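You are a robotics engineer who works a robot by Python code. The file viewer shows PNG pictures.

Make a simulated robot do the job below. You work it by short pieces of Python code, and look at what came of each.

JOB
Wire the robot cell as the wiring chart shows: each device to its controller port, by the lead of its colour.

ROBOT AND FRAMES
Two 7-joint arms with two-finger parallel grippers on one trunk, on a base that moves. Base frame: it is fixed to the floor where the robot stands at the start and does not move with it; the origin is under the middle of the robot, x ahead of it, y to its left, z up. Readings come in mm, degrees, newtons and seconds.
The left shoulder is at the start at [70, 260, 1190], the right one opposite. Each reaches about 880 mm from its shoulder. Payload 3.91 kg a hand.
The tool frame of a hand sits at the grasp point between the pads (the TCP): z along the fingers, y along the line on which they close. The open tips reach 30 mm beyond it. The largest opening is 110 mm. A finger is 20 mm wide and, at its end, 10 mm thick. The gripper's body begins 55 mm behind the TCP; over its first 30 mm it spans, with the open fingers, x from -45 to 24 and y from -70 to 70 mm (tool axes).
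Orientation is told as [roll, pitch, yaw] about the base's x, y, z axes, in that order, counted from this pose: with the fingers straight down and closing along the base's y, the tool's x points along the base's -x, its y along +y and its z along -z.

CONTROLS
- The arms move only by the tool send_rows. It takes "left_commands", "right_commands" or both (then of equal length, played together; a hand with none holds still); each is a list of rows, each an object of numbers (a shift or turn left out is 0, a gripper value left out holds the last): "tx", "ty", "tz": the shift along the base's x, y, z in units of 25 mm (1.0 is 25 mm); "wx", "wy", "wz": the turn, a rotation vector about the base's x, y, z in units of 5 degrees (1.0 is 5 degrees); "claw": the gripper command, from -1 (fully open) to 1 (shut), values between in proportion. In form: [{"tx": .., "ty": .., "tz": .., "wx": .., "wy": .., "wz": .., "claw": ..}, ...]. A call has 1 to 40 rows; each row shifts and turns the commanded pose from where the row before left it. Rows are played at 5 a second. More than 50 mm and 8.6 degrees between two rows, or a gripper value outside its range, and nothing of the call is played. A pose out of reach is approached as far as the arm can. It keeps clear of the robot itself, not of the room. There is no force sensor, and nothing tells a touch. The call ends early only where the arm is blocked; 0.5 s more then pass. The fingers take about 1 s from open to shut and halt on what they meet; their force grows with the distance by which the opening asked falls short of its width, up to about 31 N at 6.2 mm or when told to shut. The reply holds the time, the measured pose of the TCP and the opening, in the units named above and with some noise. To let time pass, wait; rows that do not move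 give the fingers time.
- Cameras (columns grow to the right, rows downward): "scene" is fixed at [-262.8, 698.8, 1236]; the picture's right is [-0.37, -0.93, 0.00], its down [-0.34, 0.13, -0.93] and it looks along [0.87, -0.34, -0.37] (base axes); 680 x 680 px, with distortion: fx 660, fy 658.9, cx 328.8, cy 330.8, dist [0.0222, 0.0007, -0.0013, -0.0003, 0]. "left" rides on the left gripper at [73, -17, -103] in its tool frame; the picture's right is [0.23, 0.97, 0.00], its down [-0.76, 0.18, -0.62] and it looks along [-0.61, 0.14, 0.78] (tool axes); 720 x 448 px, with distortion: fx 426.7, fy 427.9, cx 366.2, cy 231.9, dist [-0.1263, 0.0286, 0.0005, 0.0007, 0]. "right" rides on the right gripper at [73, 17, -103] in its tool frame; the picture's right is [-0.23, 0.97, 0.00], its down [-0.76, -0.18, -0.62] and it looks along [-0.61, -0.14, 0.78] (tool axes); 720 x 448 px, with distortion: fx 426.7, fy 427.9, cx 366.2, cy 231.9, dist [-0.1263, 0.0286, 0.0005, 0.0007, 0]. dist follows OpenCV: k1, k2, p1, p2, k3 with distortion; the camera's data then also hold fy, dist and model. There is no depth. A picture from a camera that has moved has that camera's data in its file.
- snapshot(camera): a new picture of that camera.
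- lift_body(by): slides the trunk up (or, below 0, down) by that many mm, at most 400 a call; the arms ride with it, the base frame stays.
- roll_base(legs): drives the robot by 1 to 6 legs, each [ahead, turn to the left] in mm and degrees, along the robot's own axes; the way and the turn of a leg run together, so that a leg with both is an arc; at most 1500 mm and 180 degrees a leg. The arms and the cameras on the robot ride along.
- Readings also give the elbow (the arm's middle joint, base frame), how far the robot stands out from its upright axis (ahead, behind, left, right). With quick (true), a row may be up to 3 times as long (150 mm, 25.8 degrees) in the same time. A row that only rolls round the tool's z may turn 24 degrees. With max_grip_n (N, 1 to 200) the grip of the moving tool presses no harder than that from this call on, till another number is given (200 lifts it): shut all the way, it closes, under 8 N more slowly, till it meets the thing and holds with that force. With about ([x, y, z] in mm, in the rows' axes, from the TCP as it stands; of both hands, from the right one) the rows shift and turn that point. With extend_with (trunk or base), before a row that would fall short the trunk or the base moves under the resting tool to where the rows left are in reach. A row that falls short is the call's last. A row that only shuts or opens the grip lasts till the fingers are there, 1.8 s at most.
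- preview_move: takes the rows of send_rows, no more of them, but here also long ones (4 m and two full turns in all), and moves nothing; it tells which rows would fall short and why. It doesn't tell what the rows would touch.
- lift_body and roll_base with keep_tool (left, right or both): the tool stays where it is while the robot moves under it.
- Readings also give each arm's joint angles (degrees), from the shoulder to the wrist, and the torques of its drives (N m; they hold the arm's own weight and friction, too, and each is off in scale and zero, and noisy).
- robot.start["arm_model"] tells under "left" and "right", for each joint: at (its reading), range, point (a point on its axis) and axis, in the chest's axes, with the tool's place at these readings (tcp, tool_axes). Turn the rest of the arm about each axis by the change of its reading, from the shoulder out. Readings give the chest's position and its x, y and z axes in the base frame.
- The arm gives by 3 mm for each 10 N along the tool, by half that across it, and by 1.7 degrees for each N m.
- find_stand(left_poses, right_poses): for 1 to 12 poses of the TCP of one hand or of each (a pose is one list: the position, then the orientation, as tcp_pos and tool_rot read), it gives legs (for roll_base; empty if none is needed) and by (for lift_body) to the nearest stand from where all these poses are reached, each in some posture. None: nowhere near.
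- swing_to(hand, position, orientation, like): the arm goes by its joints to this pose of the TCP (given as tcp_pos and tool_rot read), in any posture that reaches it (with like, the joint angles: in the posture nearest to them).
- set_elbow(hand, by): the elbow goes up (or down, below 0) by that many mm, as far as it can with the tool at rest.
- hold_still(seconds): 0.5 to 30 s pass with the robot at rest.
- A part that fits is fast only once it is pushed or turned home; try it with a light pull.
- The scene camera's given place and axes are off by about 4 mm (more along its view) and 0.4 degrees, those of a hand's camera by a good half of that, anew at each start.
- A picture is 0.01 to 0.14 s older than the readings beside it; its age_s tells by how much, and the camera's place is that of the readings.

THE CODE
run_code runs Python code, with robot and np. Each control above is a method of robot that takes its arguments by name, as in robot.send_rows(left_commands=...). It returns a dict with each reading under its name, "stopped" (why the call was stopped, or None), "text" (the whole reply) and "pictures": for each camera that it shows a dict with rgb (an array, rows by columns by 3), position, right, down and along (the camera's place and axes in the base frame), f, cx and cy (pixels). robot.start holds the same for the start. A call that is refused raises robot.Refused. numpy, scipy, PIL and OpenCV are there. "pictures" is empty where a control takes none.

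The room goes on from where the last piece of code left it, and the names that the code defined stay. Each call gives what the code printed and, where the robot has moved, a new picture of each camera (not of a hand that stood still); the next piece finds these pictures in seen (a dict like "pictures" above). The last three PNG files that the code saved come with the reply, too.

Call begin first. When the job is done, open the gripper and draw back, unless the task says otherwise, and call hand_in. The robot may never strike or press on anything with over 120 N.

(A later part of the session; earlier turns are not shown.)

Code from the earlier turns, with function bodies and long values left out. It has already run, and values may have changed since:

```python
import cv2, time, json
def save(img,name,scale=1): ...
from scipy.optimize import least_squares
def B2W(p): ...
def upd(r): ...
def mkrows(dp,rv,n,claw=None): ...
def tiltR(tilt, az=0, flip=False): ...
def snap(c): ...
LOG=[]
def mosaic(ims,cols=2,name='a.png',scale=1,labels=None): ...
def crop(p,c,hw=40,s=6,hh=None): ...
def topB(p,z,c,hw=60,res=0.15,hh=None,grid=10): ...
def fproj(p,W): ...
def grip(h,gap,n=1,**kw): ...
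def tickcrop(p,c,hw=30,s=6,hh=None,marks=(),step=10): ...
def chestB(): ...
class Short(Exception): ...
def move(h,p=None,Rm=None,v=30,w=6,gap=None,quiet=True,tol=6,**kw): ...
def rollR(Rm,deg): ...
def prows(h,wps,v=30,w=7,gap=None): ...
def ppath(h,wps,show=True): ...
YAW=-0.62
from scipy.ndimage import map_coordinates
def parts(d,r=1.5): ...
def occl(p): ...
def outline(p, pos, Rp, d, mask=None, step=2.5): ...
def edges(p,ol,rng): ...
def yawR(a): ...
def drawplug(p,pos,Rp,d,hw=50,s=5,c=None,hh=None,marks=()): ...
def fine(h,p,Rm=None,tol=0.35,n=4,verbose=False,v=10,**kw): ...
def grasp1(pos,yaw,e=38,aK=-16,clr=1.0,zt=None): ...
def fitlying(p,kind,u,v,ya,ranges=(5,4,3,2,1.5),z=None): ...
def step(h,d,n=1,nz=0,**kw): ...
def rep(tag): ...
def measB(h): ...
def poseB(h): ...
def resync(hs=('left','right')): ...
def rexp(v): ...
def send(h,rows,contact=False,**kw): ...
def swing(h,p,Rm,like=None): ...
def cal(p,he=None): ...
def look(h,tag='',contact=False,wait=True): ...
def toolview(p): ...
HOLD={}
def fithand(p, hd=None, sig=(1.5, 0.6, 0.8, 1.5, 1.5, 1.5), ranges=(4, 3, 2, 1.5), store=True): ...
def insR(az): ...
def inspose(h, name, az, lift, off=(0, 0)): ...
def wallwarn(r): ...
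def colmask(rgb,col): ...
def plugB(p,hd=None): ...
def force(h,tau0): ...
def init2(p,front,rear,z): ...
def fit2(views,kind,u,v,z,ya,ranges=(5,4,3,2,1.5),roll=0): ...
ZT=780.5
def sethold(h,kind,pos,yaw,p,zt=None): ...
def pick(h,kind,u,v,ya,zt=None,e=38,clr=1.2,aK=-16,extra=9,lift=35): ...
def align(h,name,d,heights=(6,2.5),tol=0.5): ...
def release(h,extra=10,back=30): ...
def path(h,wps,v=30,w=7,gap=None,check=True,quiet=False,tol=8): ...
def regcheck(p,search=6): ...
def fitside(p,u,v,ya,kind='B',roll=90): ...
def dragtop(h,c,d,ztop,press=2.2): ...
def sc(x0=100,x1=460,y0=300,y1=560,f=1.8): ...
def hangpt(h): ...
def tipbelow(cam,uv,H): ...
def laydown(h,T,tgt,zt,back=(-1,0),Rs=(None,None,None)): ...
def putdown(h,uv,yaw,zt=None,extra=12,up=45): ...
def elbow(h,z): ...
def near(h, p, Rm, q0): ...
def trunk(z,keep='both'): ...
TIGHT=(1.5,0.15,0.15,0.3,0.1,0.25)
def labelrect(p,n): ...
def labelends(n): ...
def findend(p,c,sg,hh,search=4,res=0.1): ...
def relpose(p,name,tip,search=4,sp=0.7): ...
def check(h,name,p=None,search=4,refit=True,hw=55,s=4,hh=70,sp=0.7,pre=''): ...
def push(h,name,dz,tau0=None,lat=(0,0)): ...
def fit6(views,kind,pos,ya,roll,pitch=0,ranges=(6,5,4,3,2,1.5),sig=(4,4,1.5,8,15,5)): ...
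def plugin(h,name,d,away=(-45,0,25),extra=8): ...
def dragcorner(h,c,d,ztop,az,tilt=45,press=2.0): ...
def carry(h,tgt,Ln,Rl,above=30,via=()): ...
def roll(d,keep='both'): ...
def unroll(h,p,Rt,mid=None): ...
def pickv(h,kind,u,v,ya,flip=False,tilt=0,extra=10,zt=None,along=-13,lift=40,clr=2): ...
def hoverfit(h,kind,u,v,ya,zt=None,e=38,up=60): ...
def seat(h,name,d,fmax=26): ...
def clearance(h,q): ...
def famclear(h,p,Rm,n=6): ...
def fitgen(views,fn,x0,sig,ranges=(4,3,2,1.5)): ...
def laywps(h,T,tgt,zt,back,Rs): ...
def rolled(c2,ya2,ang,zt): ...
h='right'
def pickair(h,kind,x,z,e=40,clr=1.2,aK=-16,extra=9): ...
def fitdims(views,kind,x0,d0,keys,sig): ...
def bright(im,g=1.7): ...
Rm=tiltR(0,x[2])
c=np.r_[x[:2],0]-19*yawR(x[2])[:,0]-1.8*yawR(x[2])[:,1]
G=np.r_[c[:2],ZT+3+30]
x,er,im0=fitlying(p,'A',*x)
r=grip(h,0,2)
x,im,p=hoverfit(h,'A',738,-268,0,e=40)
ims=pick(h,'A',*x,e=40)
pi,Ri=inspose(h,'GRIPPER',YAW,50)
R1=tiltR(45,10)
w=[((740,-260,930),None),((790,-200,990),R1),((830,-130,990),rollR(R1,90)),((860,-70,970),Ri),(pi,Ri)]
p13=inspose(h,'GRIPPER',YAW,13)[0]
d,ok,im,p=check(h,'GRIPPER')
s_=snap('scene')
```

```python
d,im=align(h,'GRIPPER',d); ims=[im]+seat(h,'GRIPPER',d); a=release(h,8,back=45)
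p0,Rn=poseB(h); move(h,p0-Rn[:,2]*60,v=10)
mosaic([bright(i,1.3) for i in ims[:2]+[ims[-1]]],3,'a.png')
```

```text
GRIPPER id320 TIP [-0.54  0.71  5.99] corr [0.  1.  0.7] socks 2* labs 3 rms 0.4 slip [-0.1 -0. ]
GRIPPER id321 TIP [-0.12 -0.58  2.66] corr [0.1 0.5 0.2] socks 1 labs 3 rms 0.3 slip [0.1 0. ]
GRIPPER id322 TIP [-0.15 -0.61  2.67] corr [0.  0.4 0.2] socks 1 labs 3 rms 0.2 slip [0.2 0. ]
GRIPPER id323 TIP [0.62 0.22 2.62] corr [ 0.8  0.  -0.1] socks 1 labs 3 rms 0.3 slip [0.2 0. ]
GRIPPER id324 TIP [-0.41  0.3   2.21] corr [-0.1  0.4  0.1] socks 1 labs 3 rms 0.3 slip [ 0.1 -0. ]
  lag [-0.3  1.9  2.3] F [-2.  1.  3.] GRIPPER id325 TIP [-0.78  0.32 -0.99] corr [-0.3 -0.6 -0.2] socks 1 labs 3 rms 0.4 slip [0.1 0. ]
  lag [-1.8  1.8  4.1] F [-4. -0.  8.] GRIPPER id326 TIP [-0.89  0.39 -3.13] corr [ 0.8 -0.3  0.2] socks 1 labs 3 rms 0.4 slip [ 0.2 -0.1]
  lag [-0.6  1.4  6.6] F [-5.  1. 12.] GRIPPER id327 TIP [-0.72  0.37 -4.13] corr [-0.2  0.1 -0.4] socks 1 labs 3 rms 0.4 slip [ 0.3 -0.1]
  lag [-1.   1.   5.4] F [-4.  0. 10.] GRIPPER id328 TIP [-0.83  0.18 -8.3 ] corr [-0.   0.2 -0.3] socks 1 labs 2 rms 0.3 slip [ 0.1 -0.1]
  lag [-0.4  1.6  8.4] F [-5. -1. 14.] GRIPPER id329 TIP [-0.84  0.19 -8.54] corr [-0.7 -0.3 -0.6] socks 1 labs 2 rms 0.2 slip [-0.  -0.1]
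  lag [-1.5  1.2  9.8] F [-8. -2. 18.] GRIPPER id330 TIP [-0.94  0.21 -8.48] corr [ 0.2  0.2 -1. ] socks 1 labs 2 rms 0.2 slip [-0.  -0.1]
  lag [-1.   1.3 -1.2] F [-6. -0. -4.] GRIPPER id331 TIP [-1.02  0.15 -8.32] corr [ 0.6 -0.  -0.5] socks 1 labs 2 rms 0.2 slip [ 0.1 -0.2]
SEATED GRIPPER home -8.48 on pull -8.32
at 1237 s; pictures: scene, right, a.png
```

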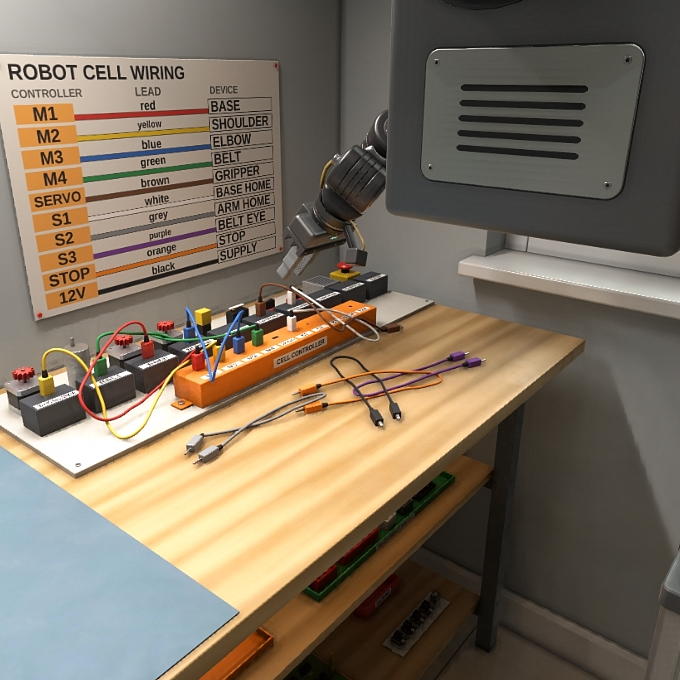

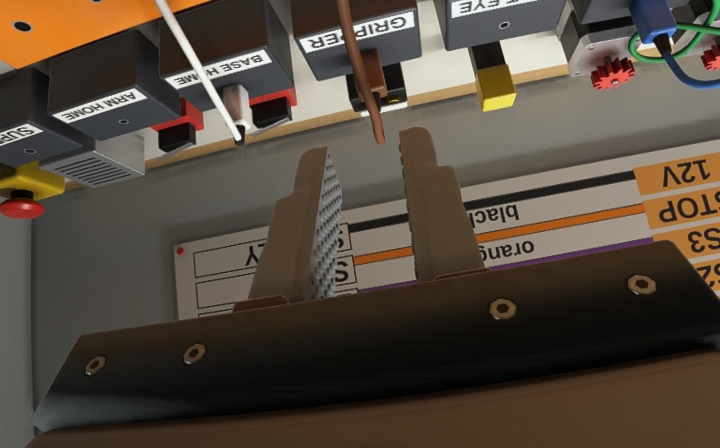

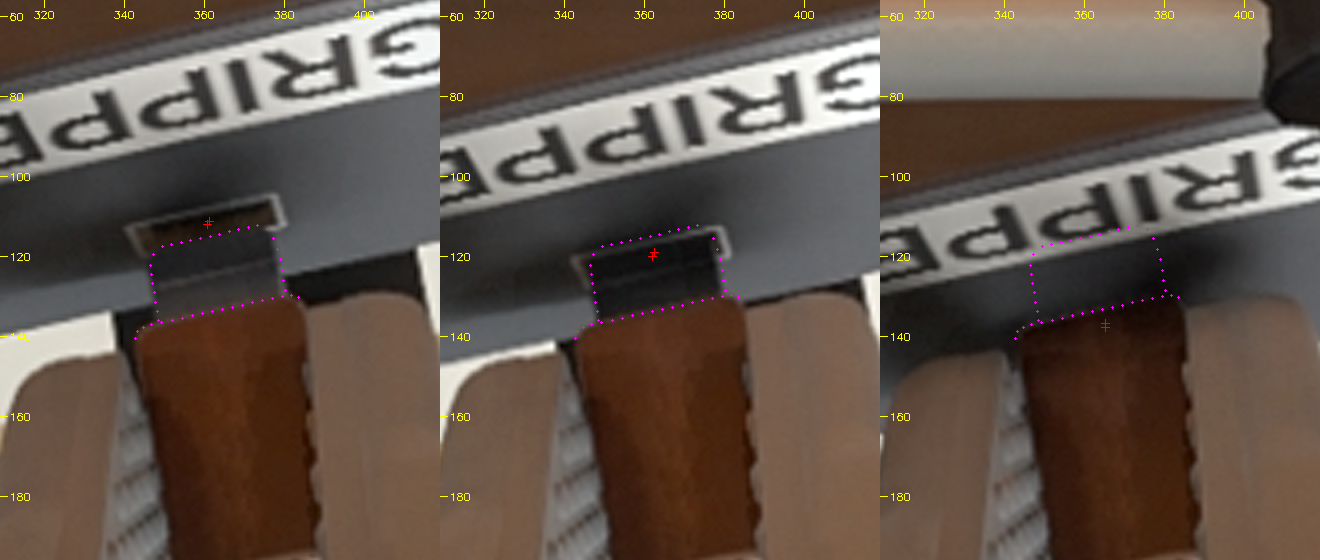

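```python
p0,Rn=poseB(h)
w=[((830,-70,1000),tiltR(45,0,True)),((830,-130,1000),rollR(tiltR(45,10,True),-90)),((790,-200,980),tiltR(35,0)),((730,-235,910),tiltR(25,-35))]
path(h,w,gap=60,v=25)
p=look(h); save(bright(topB(p,ZT+6,(745,-235),hw=80,res=0.2,hh=60),1.3),'a.png')
```

```text
right at [ 730. -235.  910.] gap 60.1 q [58, 57, -79, 102, -70, -44, -18] elb [ 494. -356. 1210.] right ext -425
at 1246 s; pictures: scene, right, a.png
```

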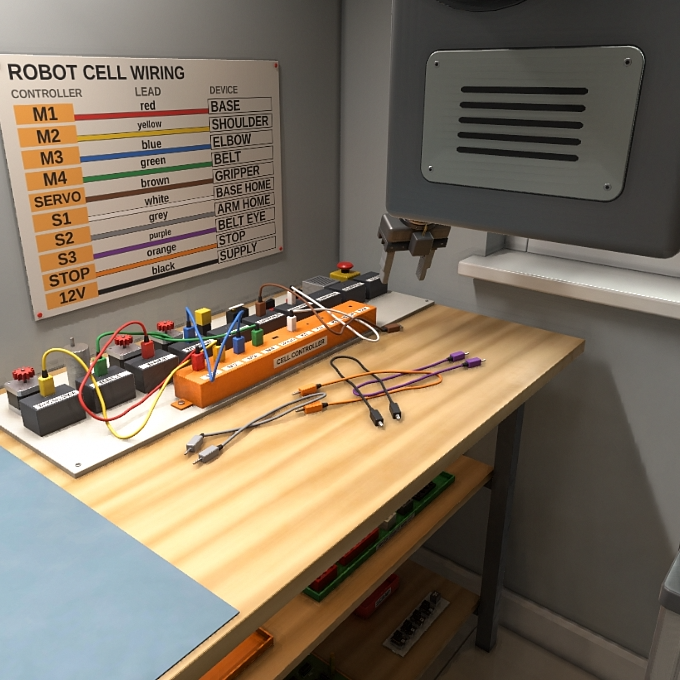

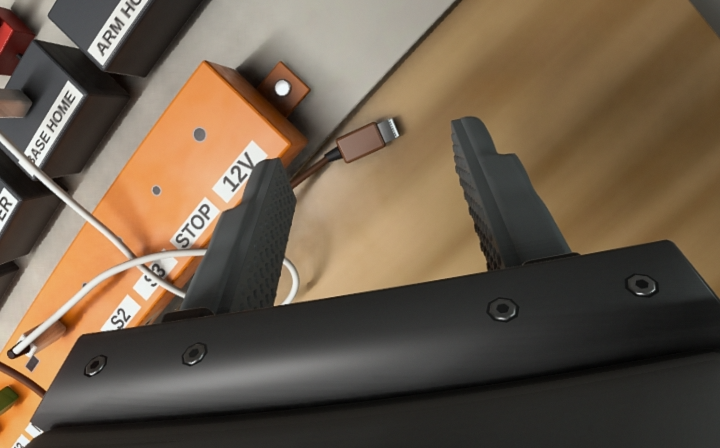

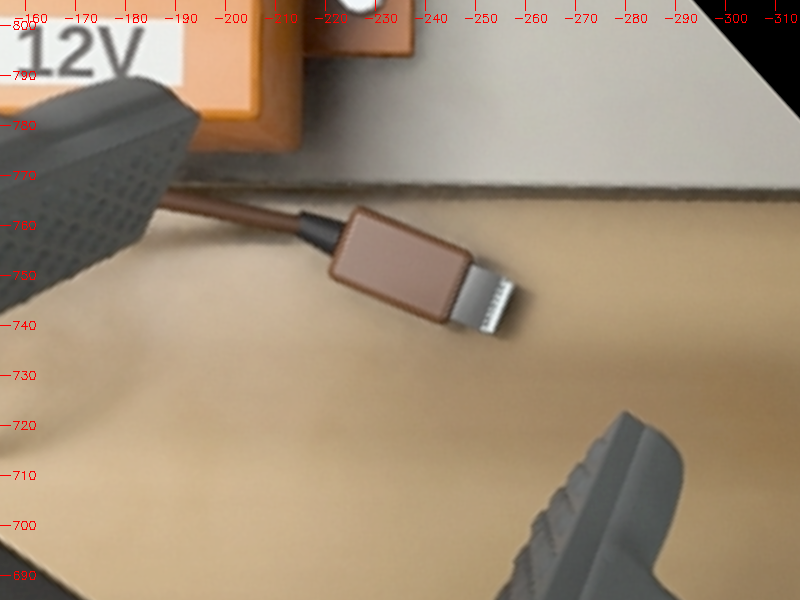

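```python
p1=p
w=[((745,-245,880),tiltR(0,-75)),((750,-240,860),tiltR(0,-112),10)]
if ppath(h,w+[((750,-238,818),tiltR(0,-112))]):
    path(h,w,gap=34); p2=look(h)
    x,e,Rf,ims=fit6([p1,p2],'A',np.array([747.5,-246.5,ZT+6]),-112,0,pitch=8,sig=(4,4,3,8,15,15)); print(x,e); mosaic([bright(i,1.4) for i in ims],2,'a.png',1.3)
```

```text
15 every row is in reach
right at [ 750. -240.  860.] gap 33.9 q [60, 47, -76, 69, -74, -15, 39] elb [ 540. -311. 1196.] right ext -380 
[ 746.7  -246.37  788.22 -112.99   -0.75   -8.78] 0.5897152866729932
at 1249 s; pictures: scene, right, a.png
```

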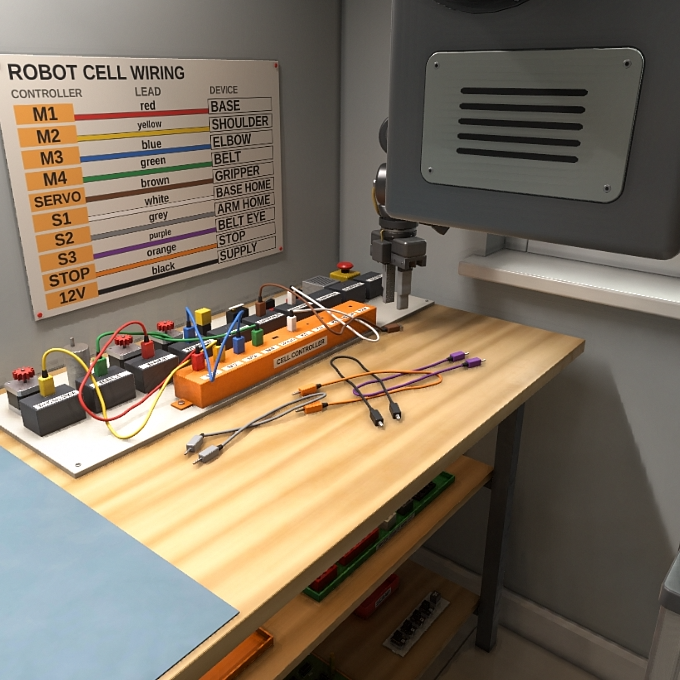

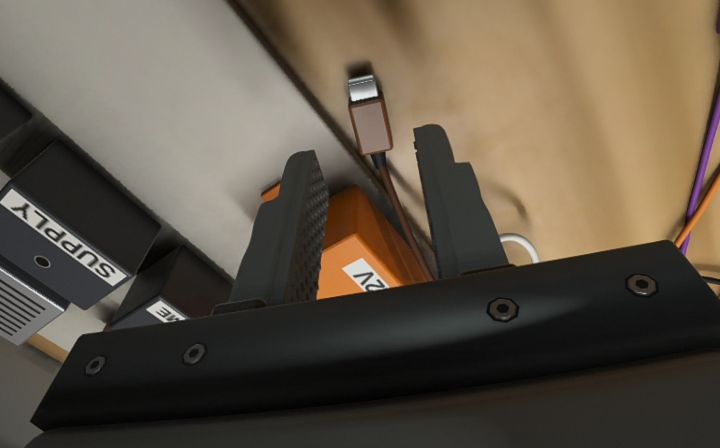

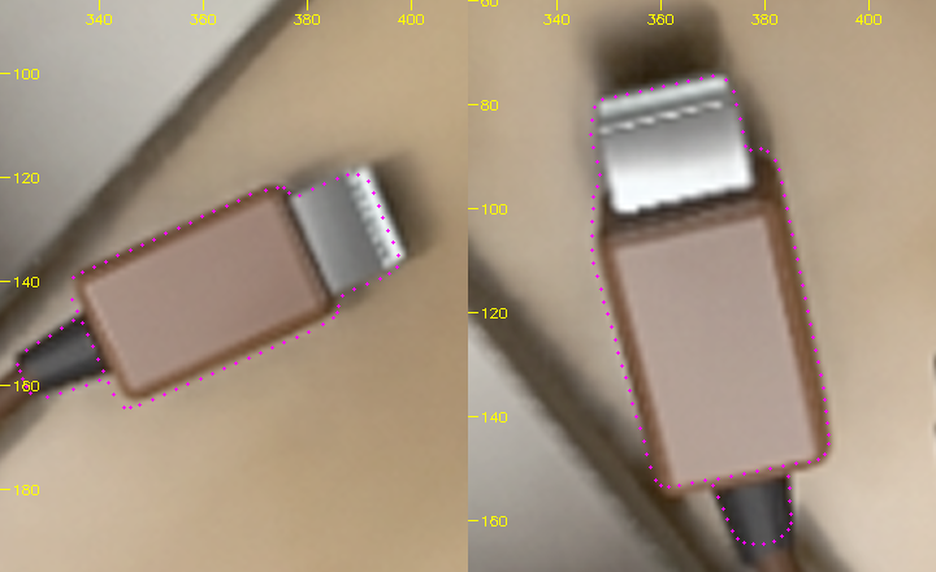

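```python
x=np.array([747.0,-246.5,-112.5]); d_=yawR(x[2])[:,0]; l_=yawR(x[2])[:,1]
Rm=tiltR(0,x[2],True); c=np.r_[x[:2],0]-11*d_; G=np.r_[c[:2],ZT+9.6+30]
w=[((750,-240,900),tiltR(0,-100)),((750,-240,900),tiltR(0,-20)),(G+[0,0,60],Rm)]
path(h,w,gap=30,w=8); path(h,[(G+[0,0,8],Rm,10),(G,Rm,3)],tol=3)
move(h,G-l_*24,v=4); pa=look(h); move(h,G-l_*17+[0,0,22],v=6); p=look(h)
mosaic([bright(topB(q_,ZT+6,(735,-235),hw=45,res=0.2,hh=45),1.4) for q_ in (pa,p)],2,'a.png')
```

```text
right at [ 751. -236.  880.] gap 29.9 q [80, 47, -113, 78, -59, -1, -126] elb [ 563. -312. 1269.] right ext -386 
right at [ 751. -237.  820.] gap 29.9 q [73, 43, -114, 69, -53, 0, -130] elb [ 574. -292. 1230.] right ext -365
at 1260 s; pictures: scene, right, a.png
```

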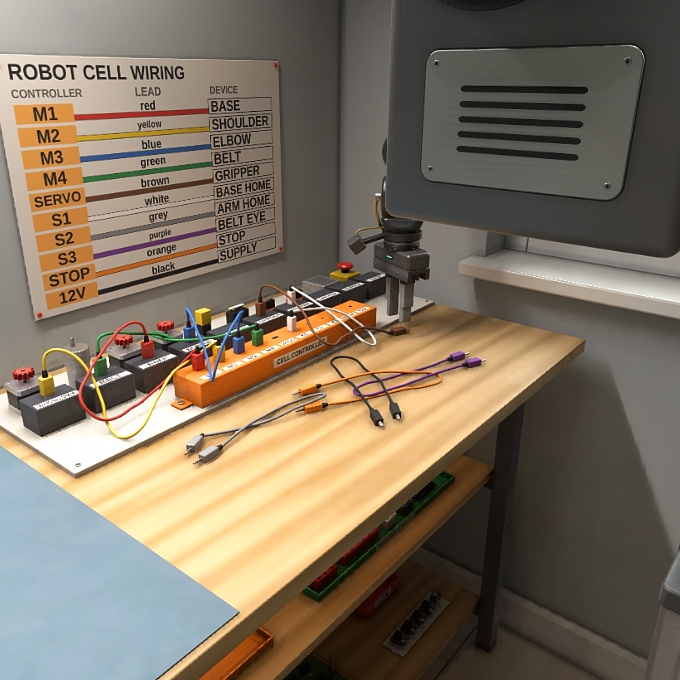

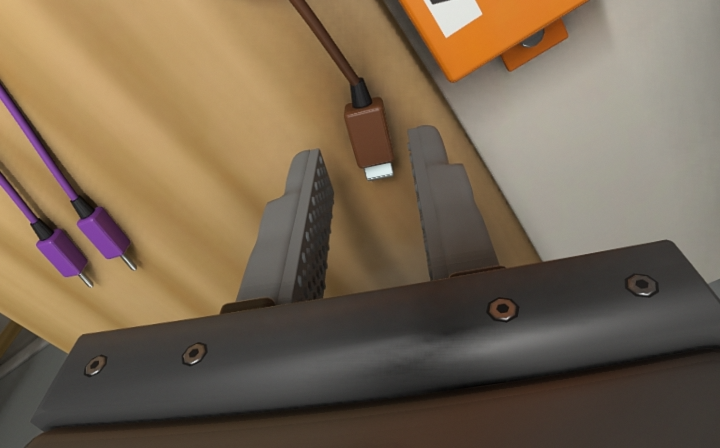

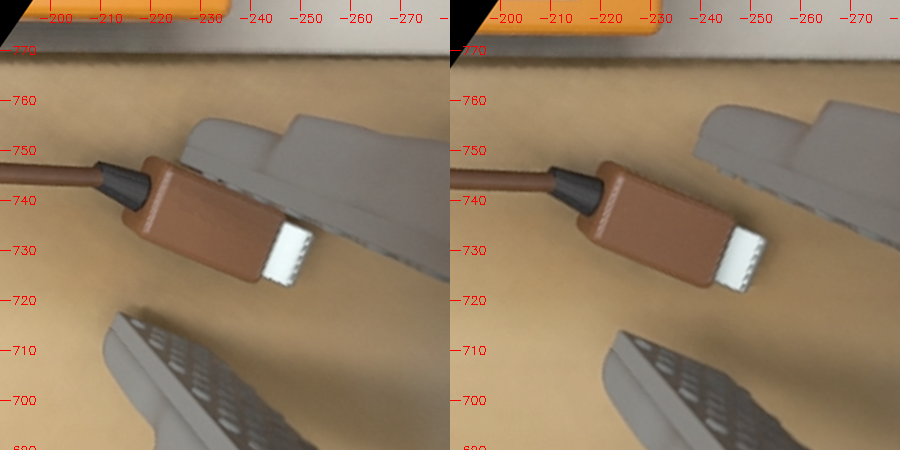

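```python
s_=snap('scene'); save(crop(s_,(335,315),85,6,55),'a.png')
x,er,im=fitlying(p,'A',729.5,-243,-112); print(x,er)
path(h,[((735,-190,930),tiltR(15,67))],v=12); p3=look(h); save(p3['rgb'],'b.png',1.4)
```

```text
[ 730.66 -242.4  -112.79] 0.48198354690728223
right at [ 735. -190.  930.] gap 29.9 q [80, 57, -105, 93, -54, 2, -123] elb [ 520. -357. 1280.] right ext -427
at 1263 s; pictures: scene, right, a.png, b.png
```

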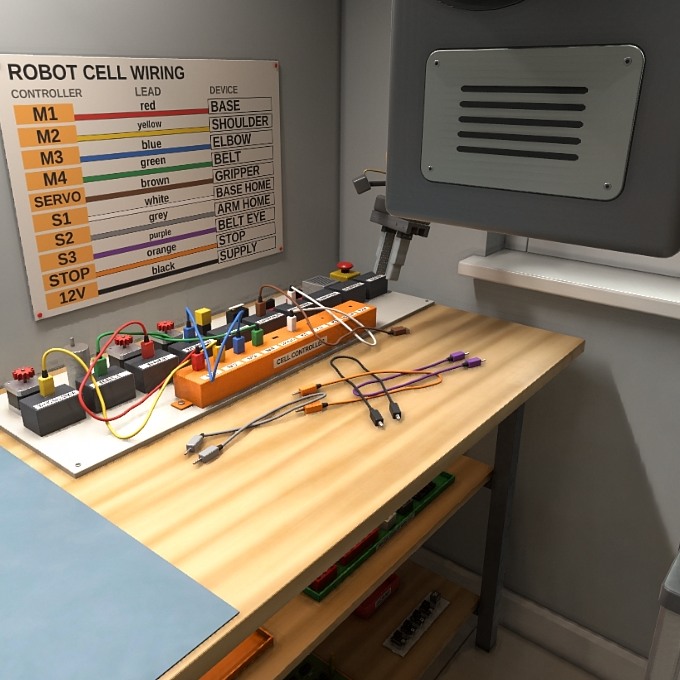

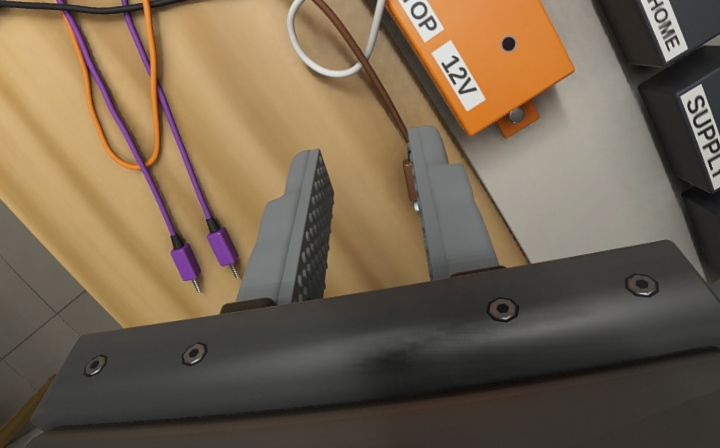

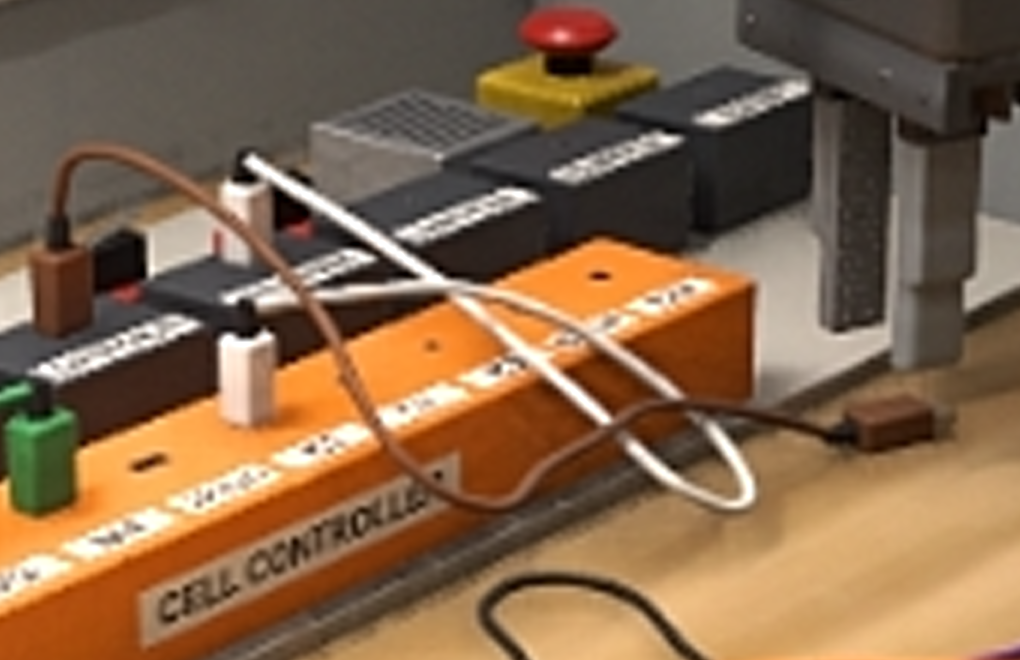

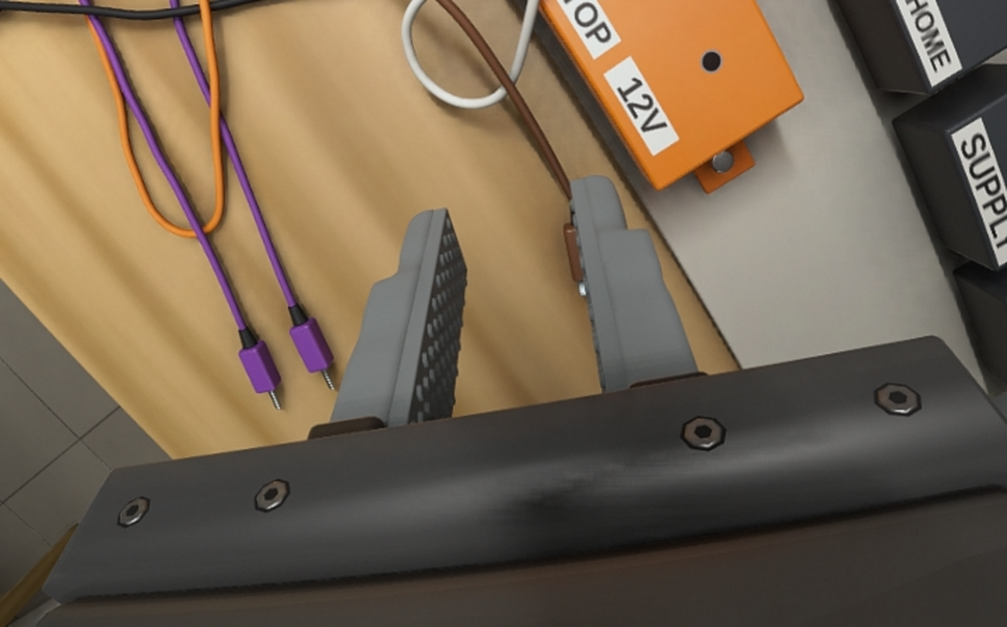

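```python
im0=pickv(h,'A',*x,flip=True,extra=8,along=-13,clr=2.5,lift=40)
w=[((715,-235,910),tiltR(0,-120,True)),((665,-150,940),tiltR(0,-155,True)),((650,-30,940),tiltR(0,170,True)),((645,90,920),tiltR(0,125,True)),((642,127,850),tiltR(0,100,True))]
if ppath(h,w+[((642,127,812),tiltR(0,100,True))]):
    path(h,w,v=14,w=6); s_=snap('scene'); save(crop(s_,(310,360),120,4,90),'a.png')
```

```text
right at [ 736. -230.  835.] gap 33.9 q [73, 46, -111, 75, -55, -3, -127] elb [ 559. -307. 1237.] right ext -380 
  lying [ 731.56 -241.39 -112.78] 0.54
  gap 15.0
27 every row is in reach
right at [642. 127. 850.] gap 15.0 q [73, 9, -112, 97, -67, -19, 77] elb [ 653.  -90. 1209.] right ext -149
at 1279 s; pictures: scene, right, a.png
```

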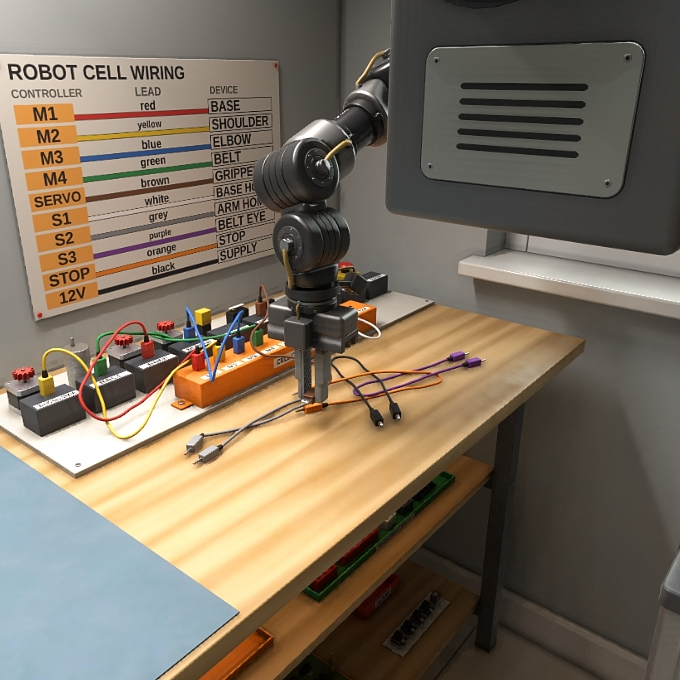

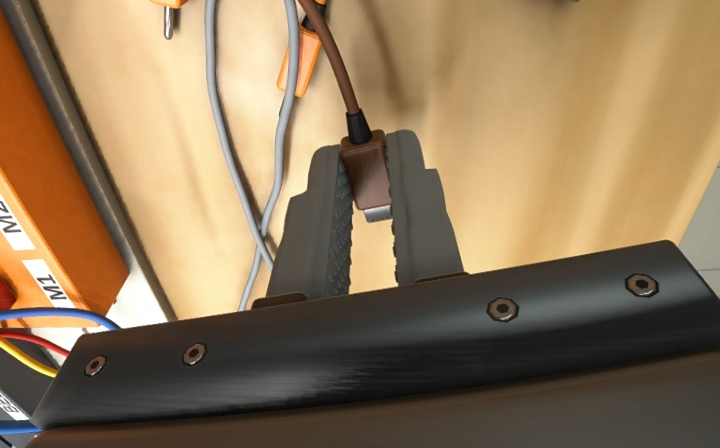

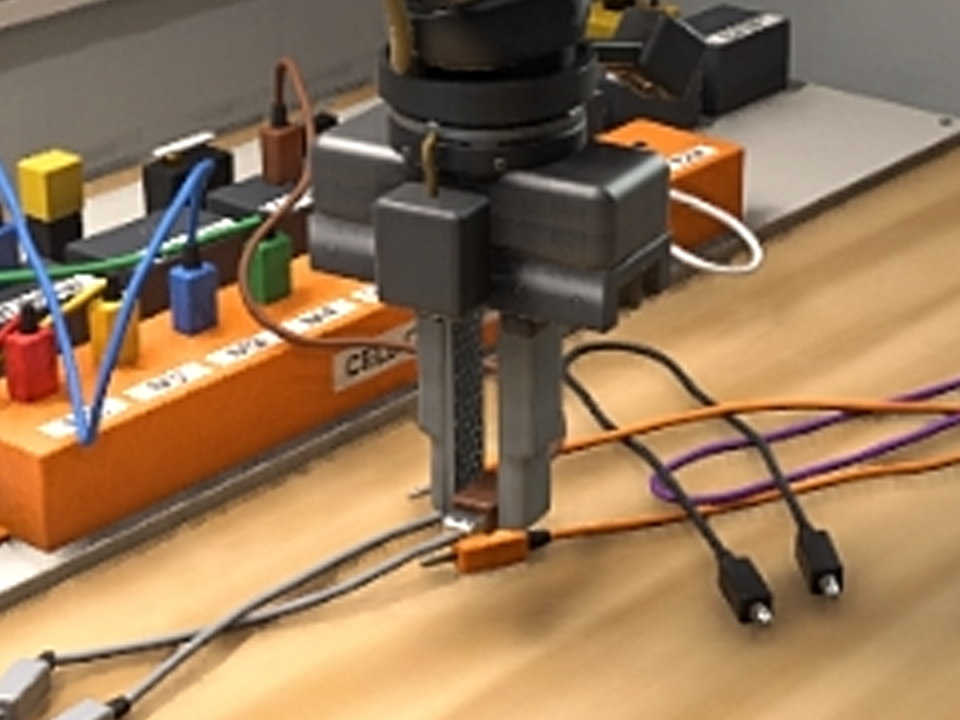

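```python
putdown(h,(628,175),100,up=35,extra=14)
p=look(h); save(bright(topB(p,ZT+6,(635,160),hw=60,res=0.2,hh=50),1.2),'a.png')
```

```text
at 1285 s; pictures: scene, right, a.png
```

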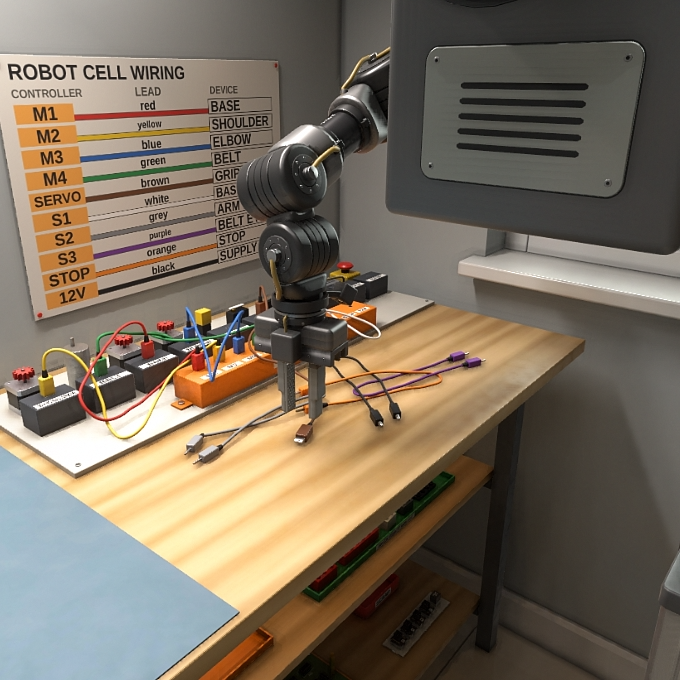

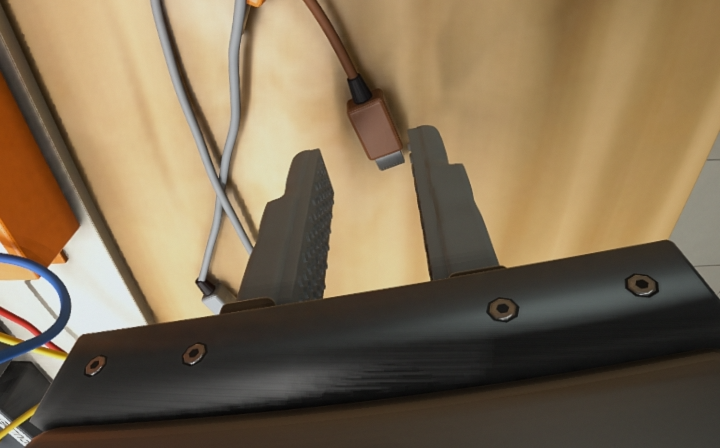

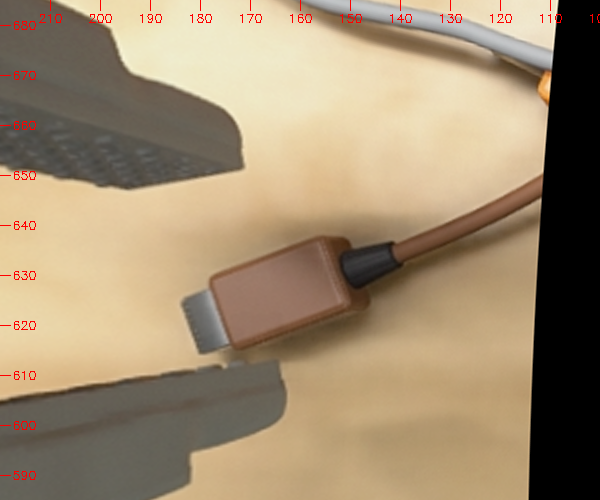

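```python
x,er,im=fitlying(p,'A',623,174,109); print(x,er)
G,RG=grasp1(x[:2],x[2],40); famclear(h,G,RG,5)
w=[((640,160,900),tiltR(0,-60)),((650,150,910),tiltR(5,20)),((640,145,900),tiltR(25,80)),(G+[0,0,60],RG)]
if ppath(h,w+[(G,RG)]):
    path(h,w,gap=40,w=8); p=look(h); x,er,im=fitlying(p,'A',*x); print(x,er); s_=snap('scene'); mosaic([im,crop(s_,(320,385),80,3.5,80)],2,'a.png')
```

```text
[622.41 173.55 109.45] 0.5104942719334881
   [36, 23, -61, 75, -66, 4, -172] 0 elb [ 519. -181. 1050.] {'sill': 176, 'wall': 248, 'wallLow': 246, 'window': 275, 'back': 293}
   [52, 27, -95, 80, -39, 17, -156] 16 elb [ 569. -203. 1111.] {'sill': 203, 'wall': 206, 'wallLow': 263, 'window': 254, 'back': 305}
   [69, 21, -135, 83, -1, 23, -133] 12 elb [ 626. -170. 1181.] {'sill': 279, 'wall': 221, 'wallLow': 335, 'window': 287, 'back': 313}
   [72, -16, 147, 71, 76, -5, -87] 0 elb [ 638.   33. 1189.] {'sill': 283, 'wall': 355, 'wallLow': 364, 'window': 425, 'back': 285}
   [73, 16, -147, 83, 12, 22, -126] 0 elb [ 640. -146. 1198.] {'sill': 289, 'wall': 243, 'wallLow': 364, 'window': 311, 'back': 313}
32 every row is in reach
right at [633. 143. 868.] gap 39.9 q [72, 28, -124, 94, -14, 18, -136] elb [ 622. -207. 1207.] right ext -284 
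[623.89 173.29 109.24] 0.39636733771253957
at 1291 s; pictures: scene, right, a.png
```

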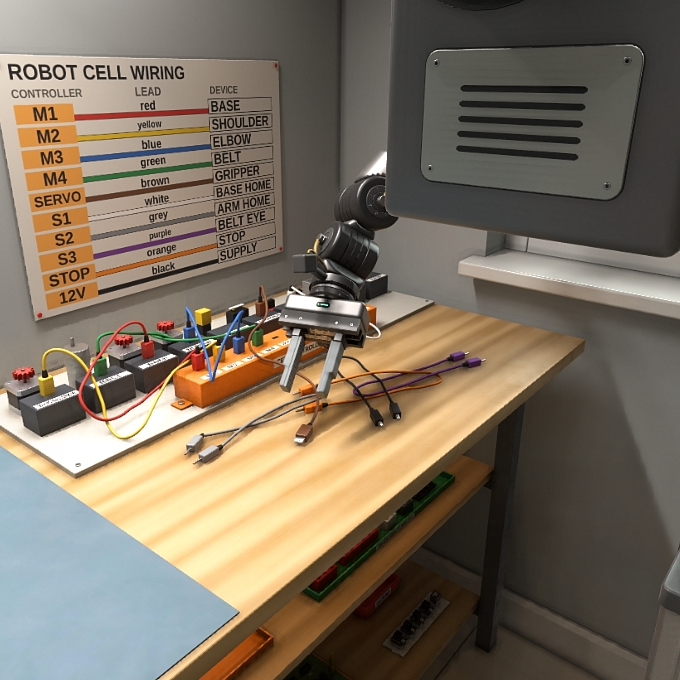

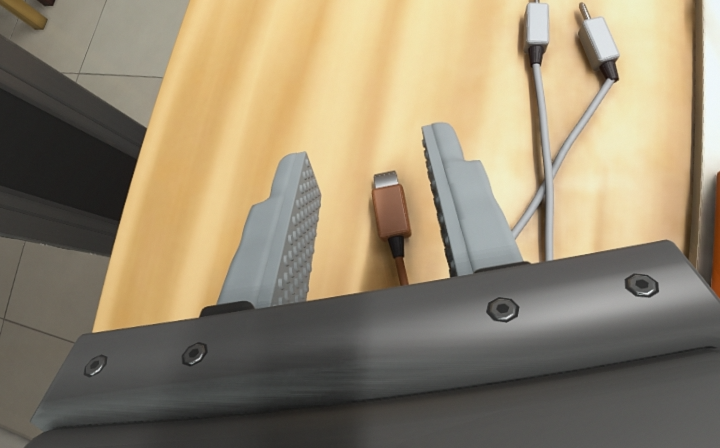

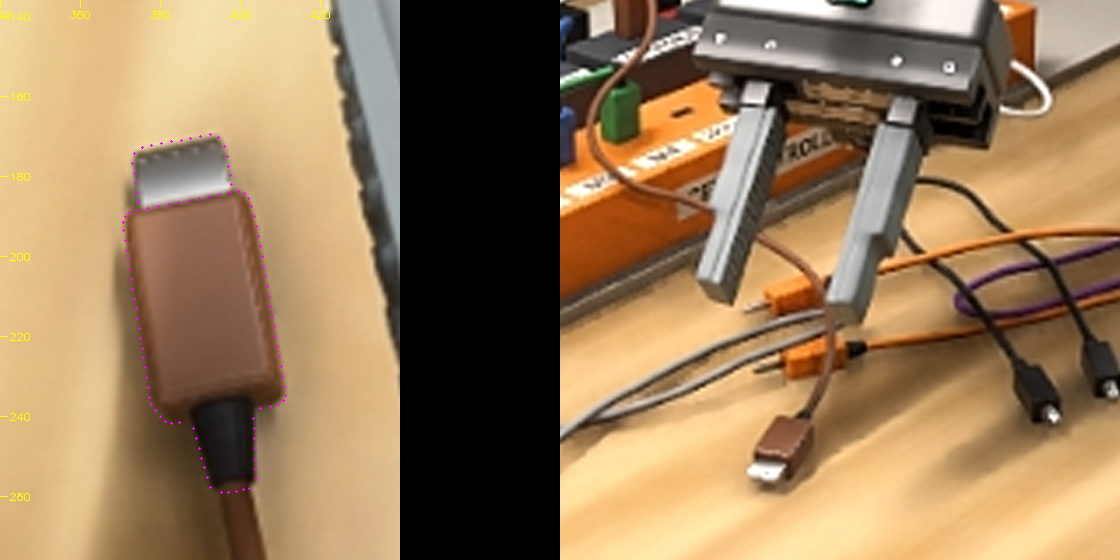

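```python
ims=pick(h,'A',*x,e=40); pheld=LOG[-1]; a_=LOG[318]; print(a_['gap'],pheld['id'])
def cmpheld(a_,b_): return [tickcrop(a_,(366,172),30,6,68),tickcrop(b_,(366,172),30,6,68),cv2.addWeighted(crop(a_,(366,172),30,6,68),0.5,crop(b_,(366,172),30,6,68),0.5,0)]
mosaic([bright(i,1.2) for i in cmpheld(a_,pheld)+[ims[0]]],4,'a.png')
```

```text
lying [623.63 173.38 108.86] 0.56 tool-G [ 0.32  0.63 22.26]
  lying [623.67 173.46 109.86] 0.6 tool-G [0.59 0.2  8.49]
  lying [623.81 173.52 109.53] 0.56 tool-G [0.43 0.64 0.16]
  held gap 14.7 shift [ 0.21  0.01 -0.04 -0.02  0.02  0.1 ] 0.72 [ 3.57 -0.04 39.13]
14.9 345
at 1299 s; pictures: scene, right, a.png
```

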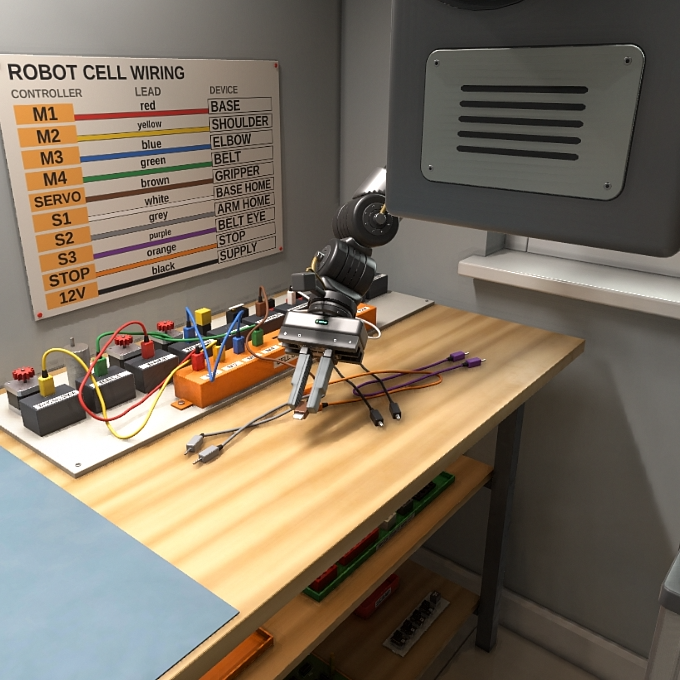

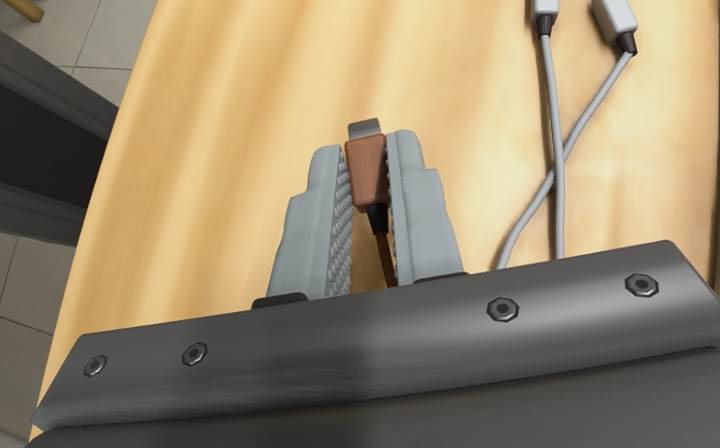

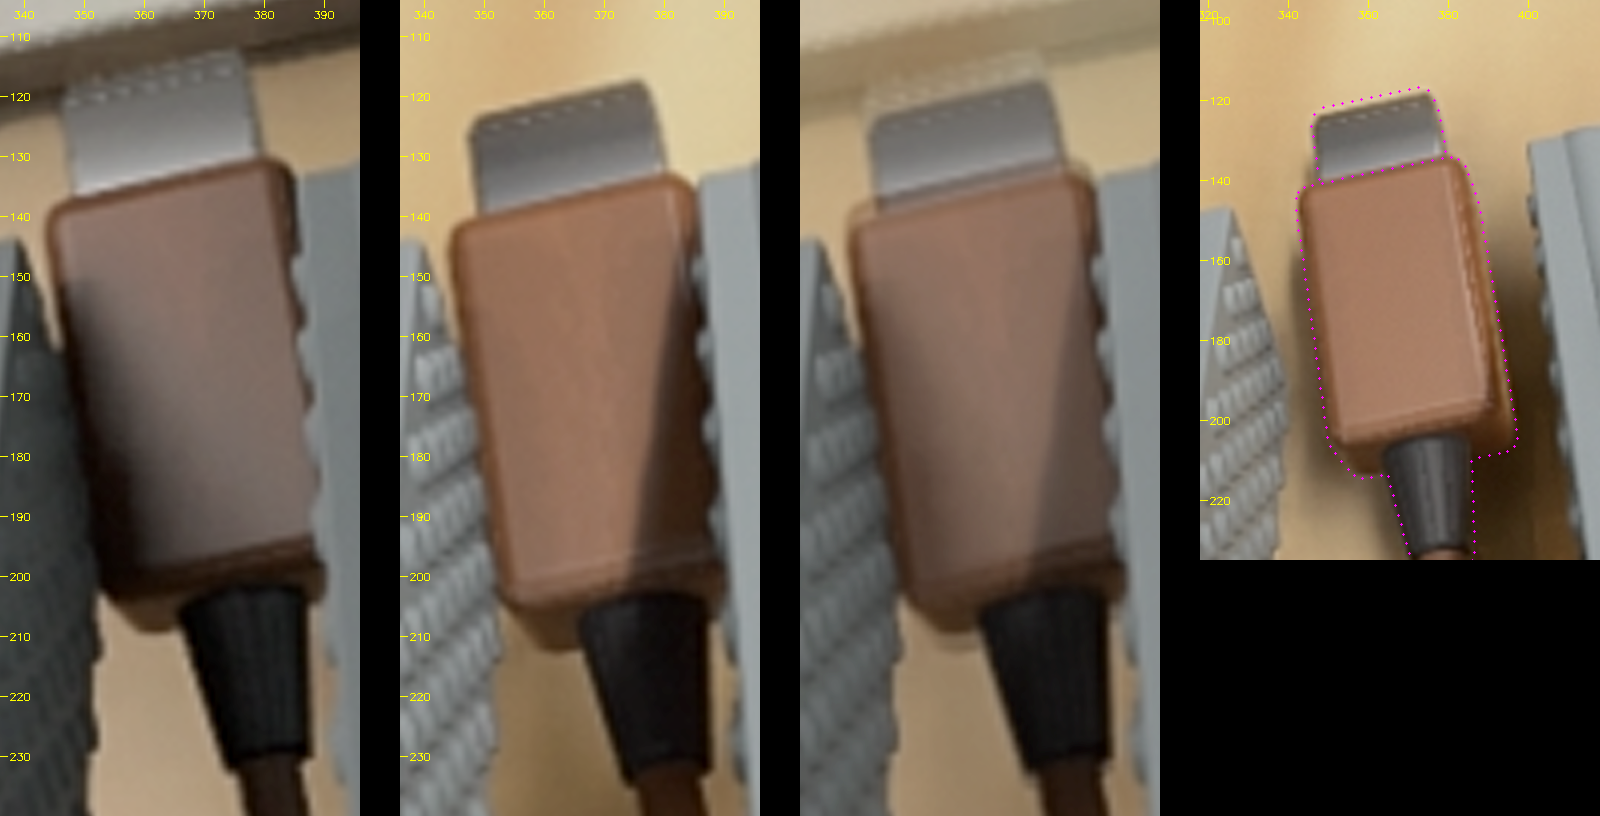

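```python
HB=dict(HOLD[h]); print(HB['p'],HB['R'][:,0])
RA=np.array([[np.sin(np.radians(40)),0,np.cos(np.radians(40))],[0,-1,0],[np.cos(np.radians(40)),0,-np.sin(np.radians(40))]]); HA=dict(kind='A',p=np.array([5.05,0.09,38.96]),R=RA)
feats={'tip':([9.1,-3,1.45],[9.1,3,1.45]),'front':([-0.4,-4,5.6],[-0.4,4,5.6]),'rearb':([-25.2,4.5,-5.6],[-25.2,6.3,-5.6]),'boot':([-35.6,-1,2.7],[-35.6,1,2.7]),'boot0':([-25.6,-1.5,4.0],[-25.6,1.5,4.0])}
def prof(p_,hd,f,rng=7):
    q_=toolview(p_); P=np.linspace(f[0],f[1],9); uv=fproj(q_,B2W(P@hd['R'].T+hd['p'])); e=uv[-1]-uv[0]; n=np.array([-e[1],e[0]])/np.linalg.norm(e); n*=np.sign(n[1])
    ts=np.arange(-rng,rng+.01,0.1); G=uv[:,None]+ts[None,:,None]*n
    V=np.stack([map_coordinates(np.log(p_['rgb'][...,c].astype(float)+12),[G[...,1],G[...,0]],order=3) for c in range(3)],-1).mean(0)
    return ts,np.linalg.norm(np.gradient(V,axis=0),axis=1),uv.mean(0),n
obs={}
for k,f in feats.items():
    ts,g1,c1,n=prof(a_,HA,f); _,g2,_,_=prof(pheld,HA,f)
    w1=np.exp(-(ts/3)**2); t1=ts[np.argmax(g1*w1)]; t2=ts[np.argmax(g2*np.exp(-((ts-t1-3)/3.5)**2))]; obs[k]=(t2-t1,c1,n); print(k,round(t1,1),round(t2,1),round(t2-t1,1))
def hold2(x):
    R2=HA['R']@rexp([0,x[2],0]); k0=np.array([0,0,-6.]); return dict(kind='A',p=HA['p']+HA['R']@(k0+[x[0],0,x[1]])-R2@k0,R=R2)
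def res(x,sz):
    hd=hold2(x); q_=toolview(pheld)
    return np.r_[[(fproj(q_,B2W(np.mean(f,0)@hd['R'].T+hd['p']))[0]-obs[k][1])@obs[k][2]-obs[k][0] for k,f in feats.items()],(x[1]+1.1)/sz*0.25]
for sz in (0.4,3): s=least_squares(res,[0,0,5],args=(sz,)); print(s.x,s.fun,hold2(s.x)['p'])
```

```text
[ 3.57 -0.04 39.13] [ 0.64 -0.    0.77]
tip -0.0 5.2 5.2
front 0.1 3.0 2.9
rearb -0.6 2.7 3.3
boot -0.0 1.2 1.2
boot0 1.6 1.3 -0.3
[-1.98 -0.81  6.32] [ 0.03 -0.11  0.03 -0.72  0.79  0.18] [ 3.55  0.09 38.49]
[-2.27 -0.23  6.74] [-0.   -0.27  0.21 -0.67  0.73  0.07] [ 3.83  0.09 37.94]
at 1299 s; pictures: none, as the robot has not moved
```

```python
HOLD[h]=hold2([-1.9,-1.1,6.2]); x1,er,im,_=fithand(pheld,sig=TIGHT); print(x1,er,HOLD[h]['p'])
pi,Ri=inspose(h,'SERVO',YAW,50); R1=tiltR(42,35)
w=[((650,130,900),tiltR(48,90)),((710,90,950),R1),((745,50,960),rollR(R1,90)),((755,20,945),Ri),(pi+[-25,0,0],Ri)]
if ppath(h,w+[(pi+[0,0,-60],Ri)]):
    path(h,w,v=15)
    p=look(h); s_=snap('scene'); mosaic([im,crop(s_,(270,330),100,3.5,90)],2,'a.png')
```

```text
[ 0.08  0.03 -0.02 -0.03 -0.    0.24] 0.3880273086593135 [ 3.4   0.   38.81]
37 every row is in reach
right at [773.  15. 923.] gap 14.8 q [62, 32, -85, 106, -69, -56, 150] elb [ 595. -229. 1177.] right ext -289
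at 1309 s; pictures: scene, right, a.png
```

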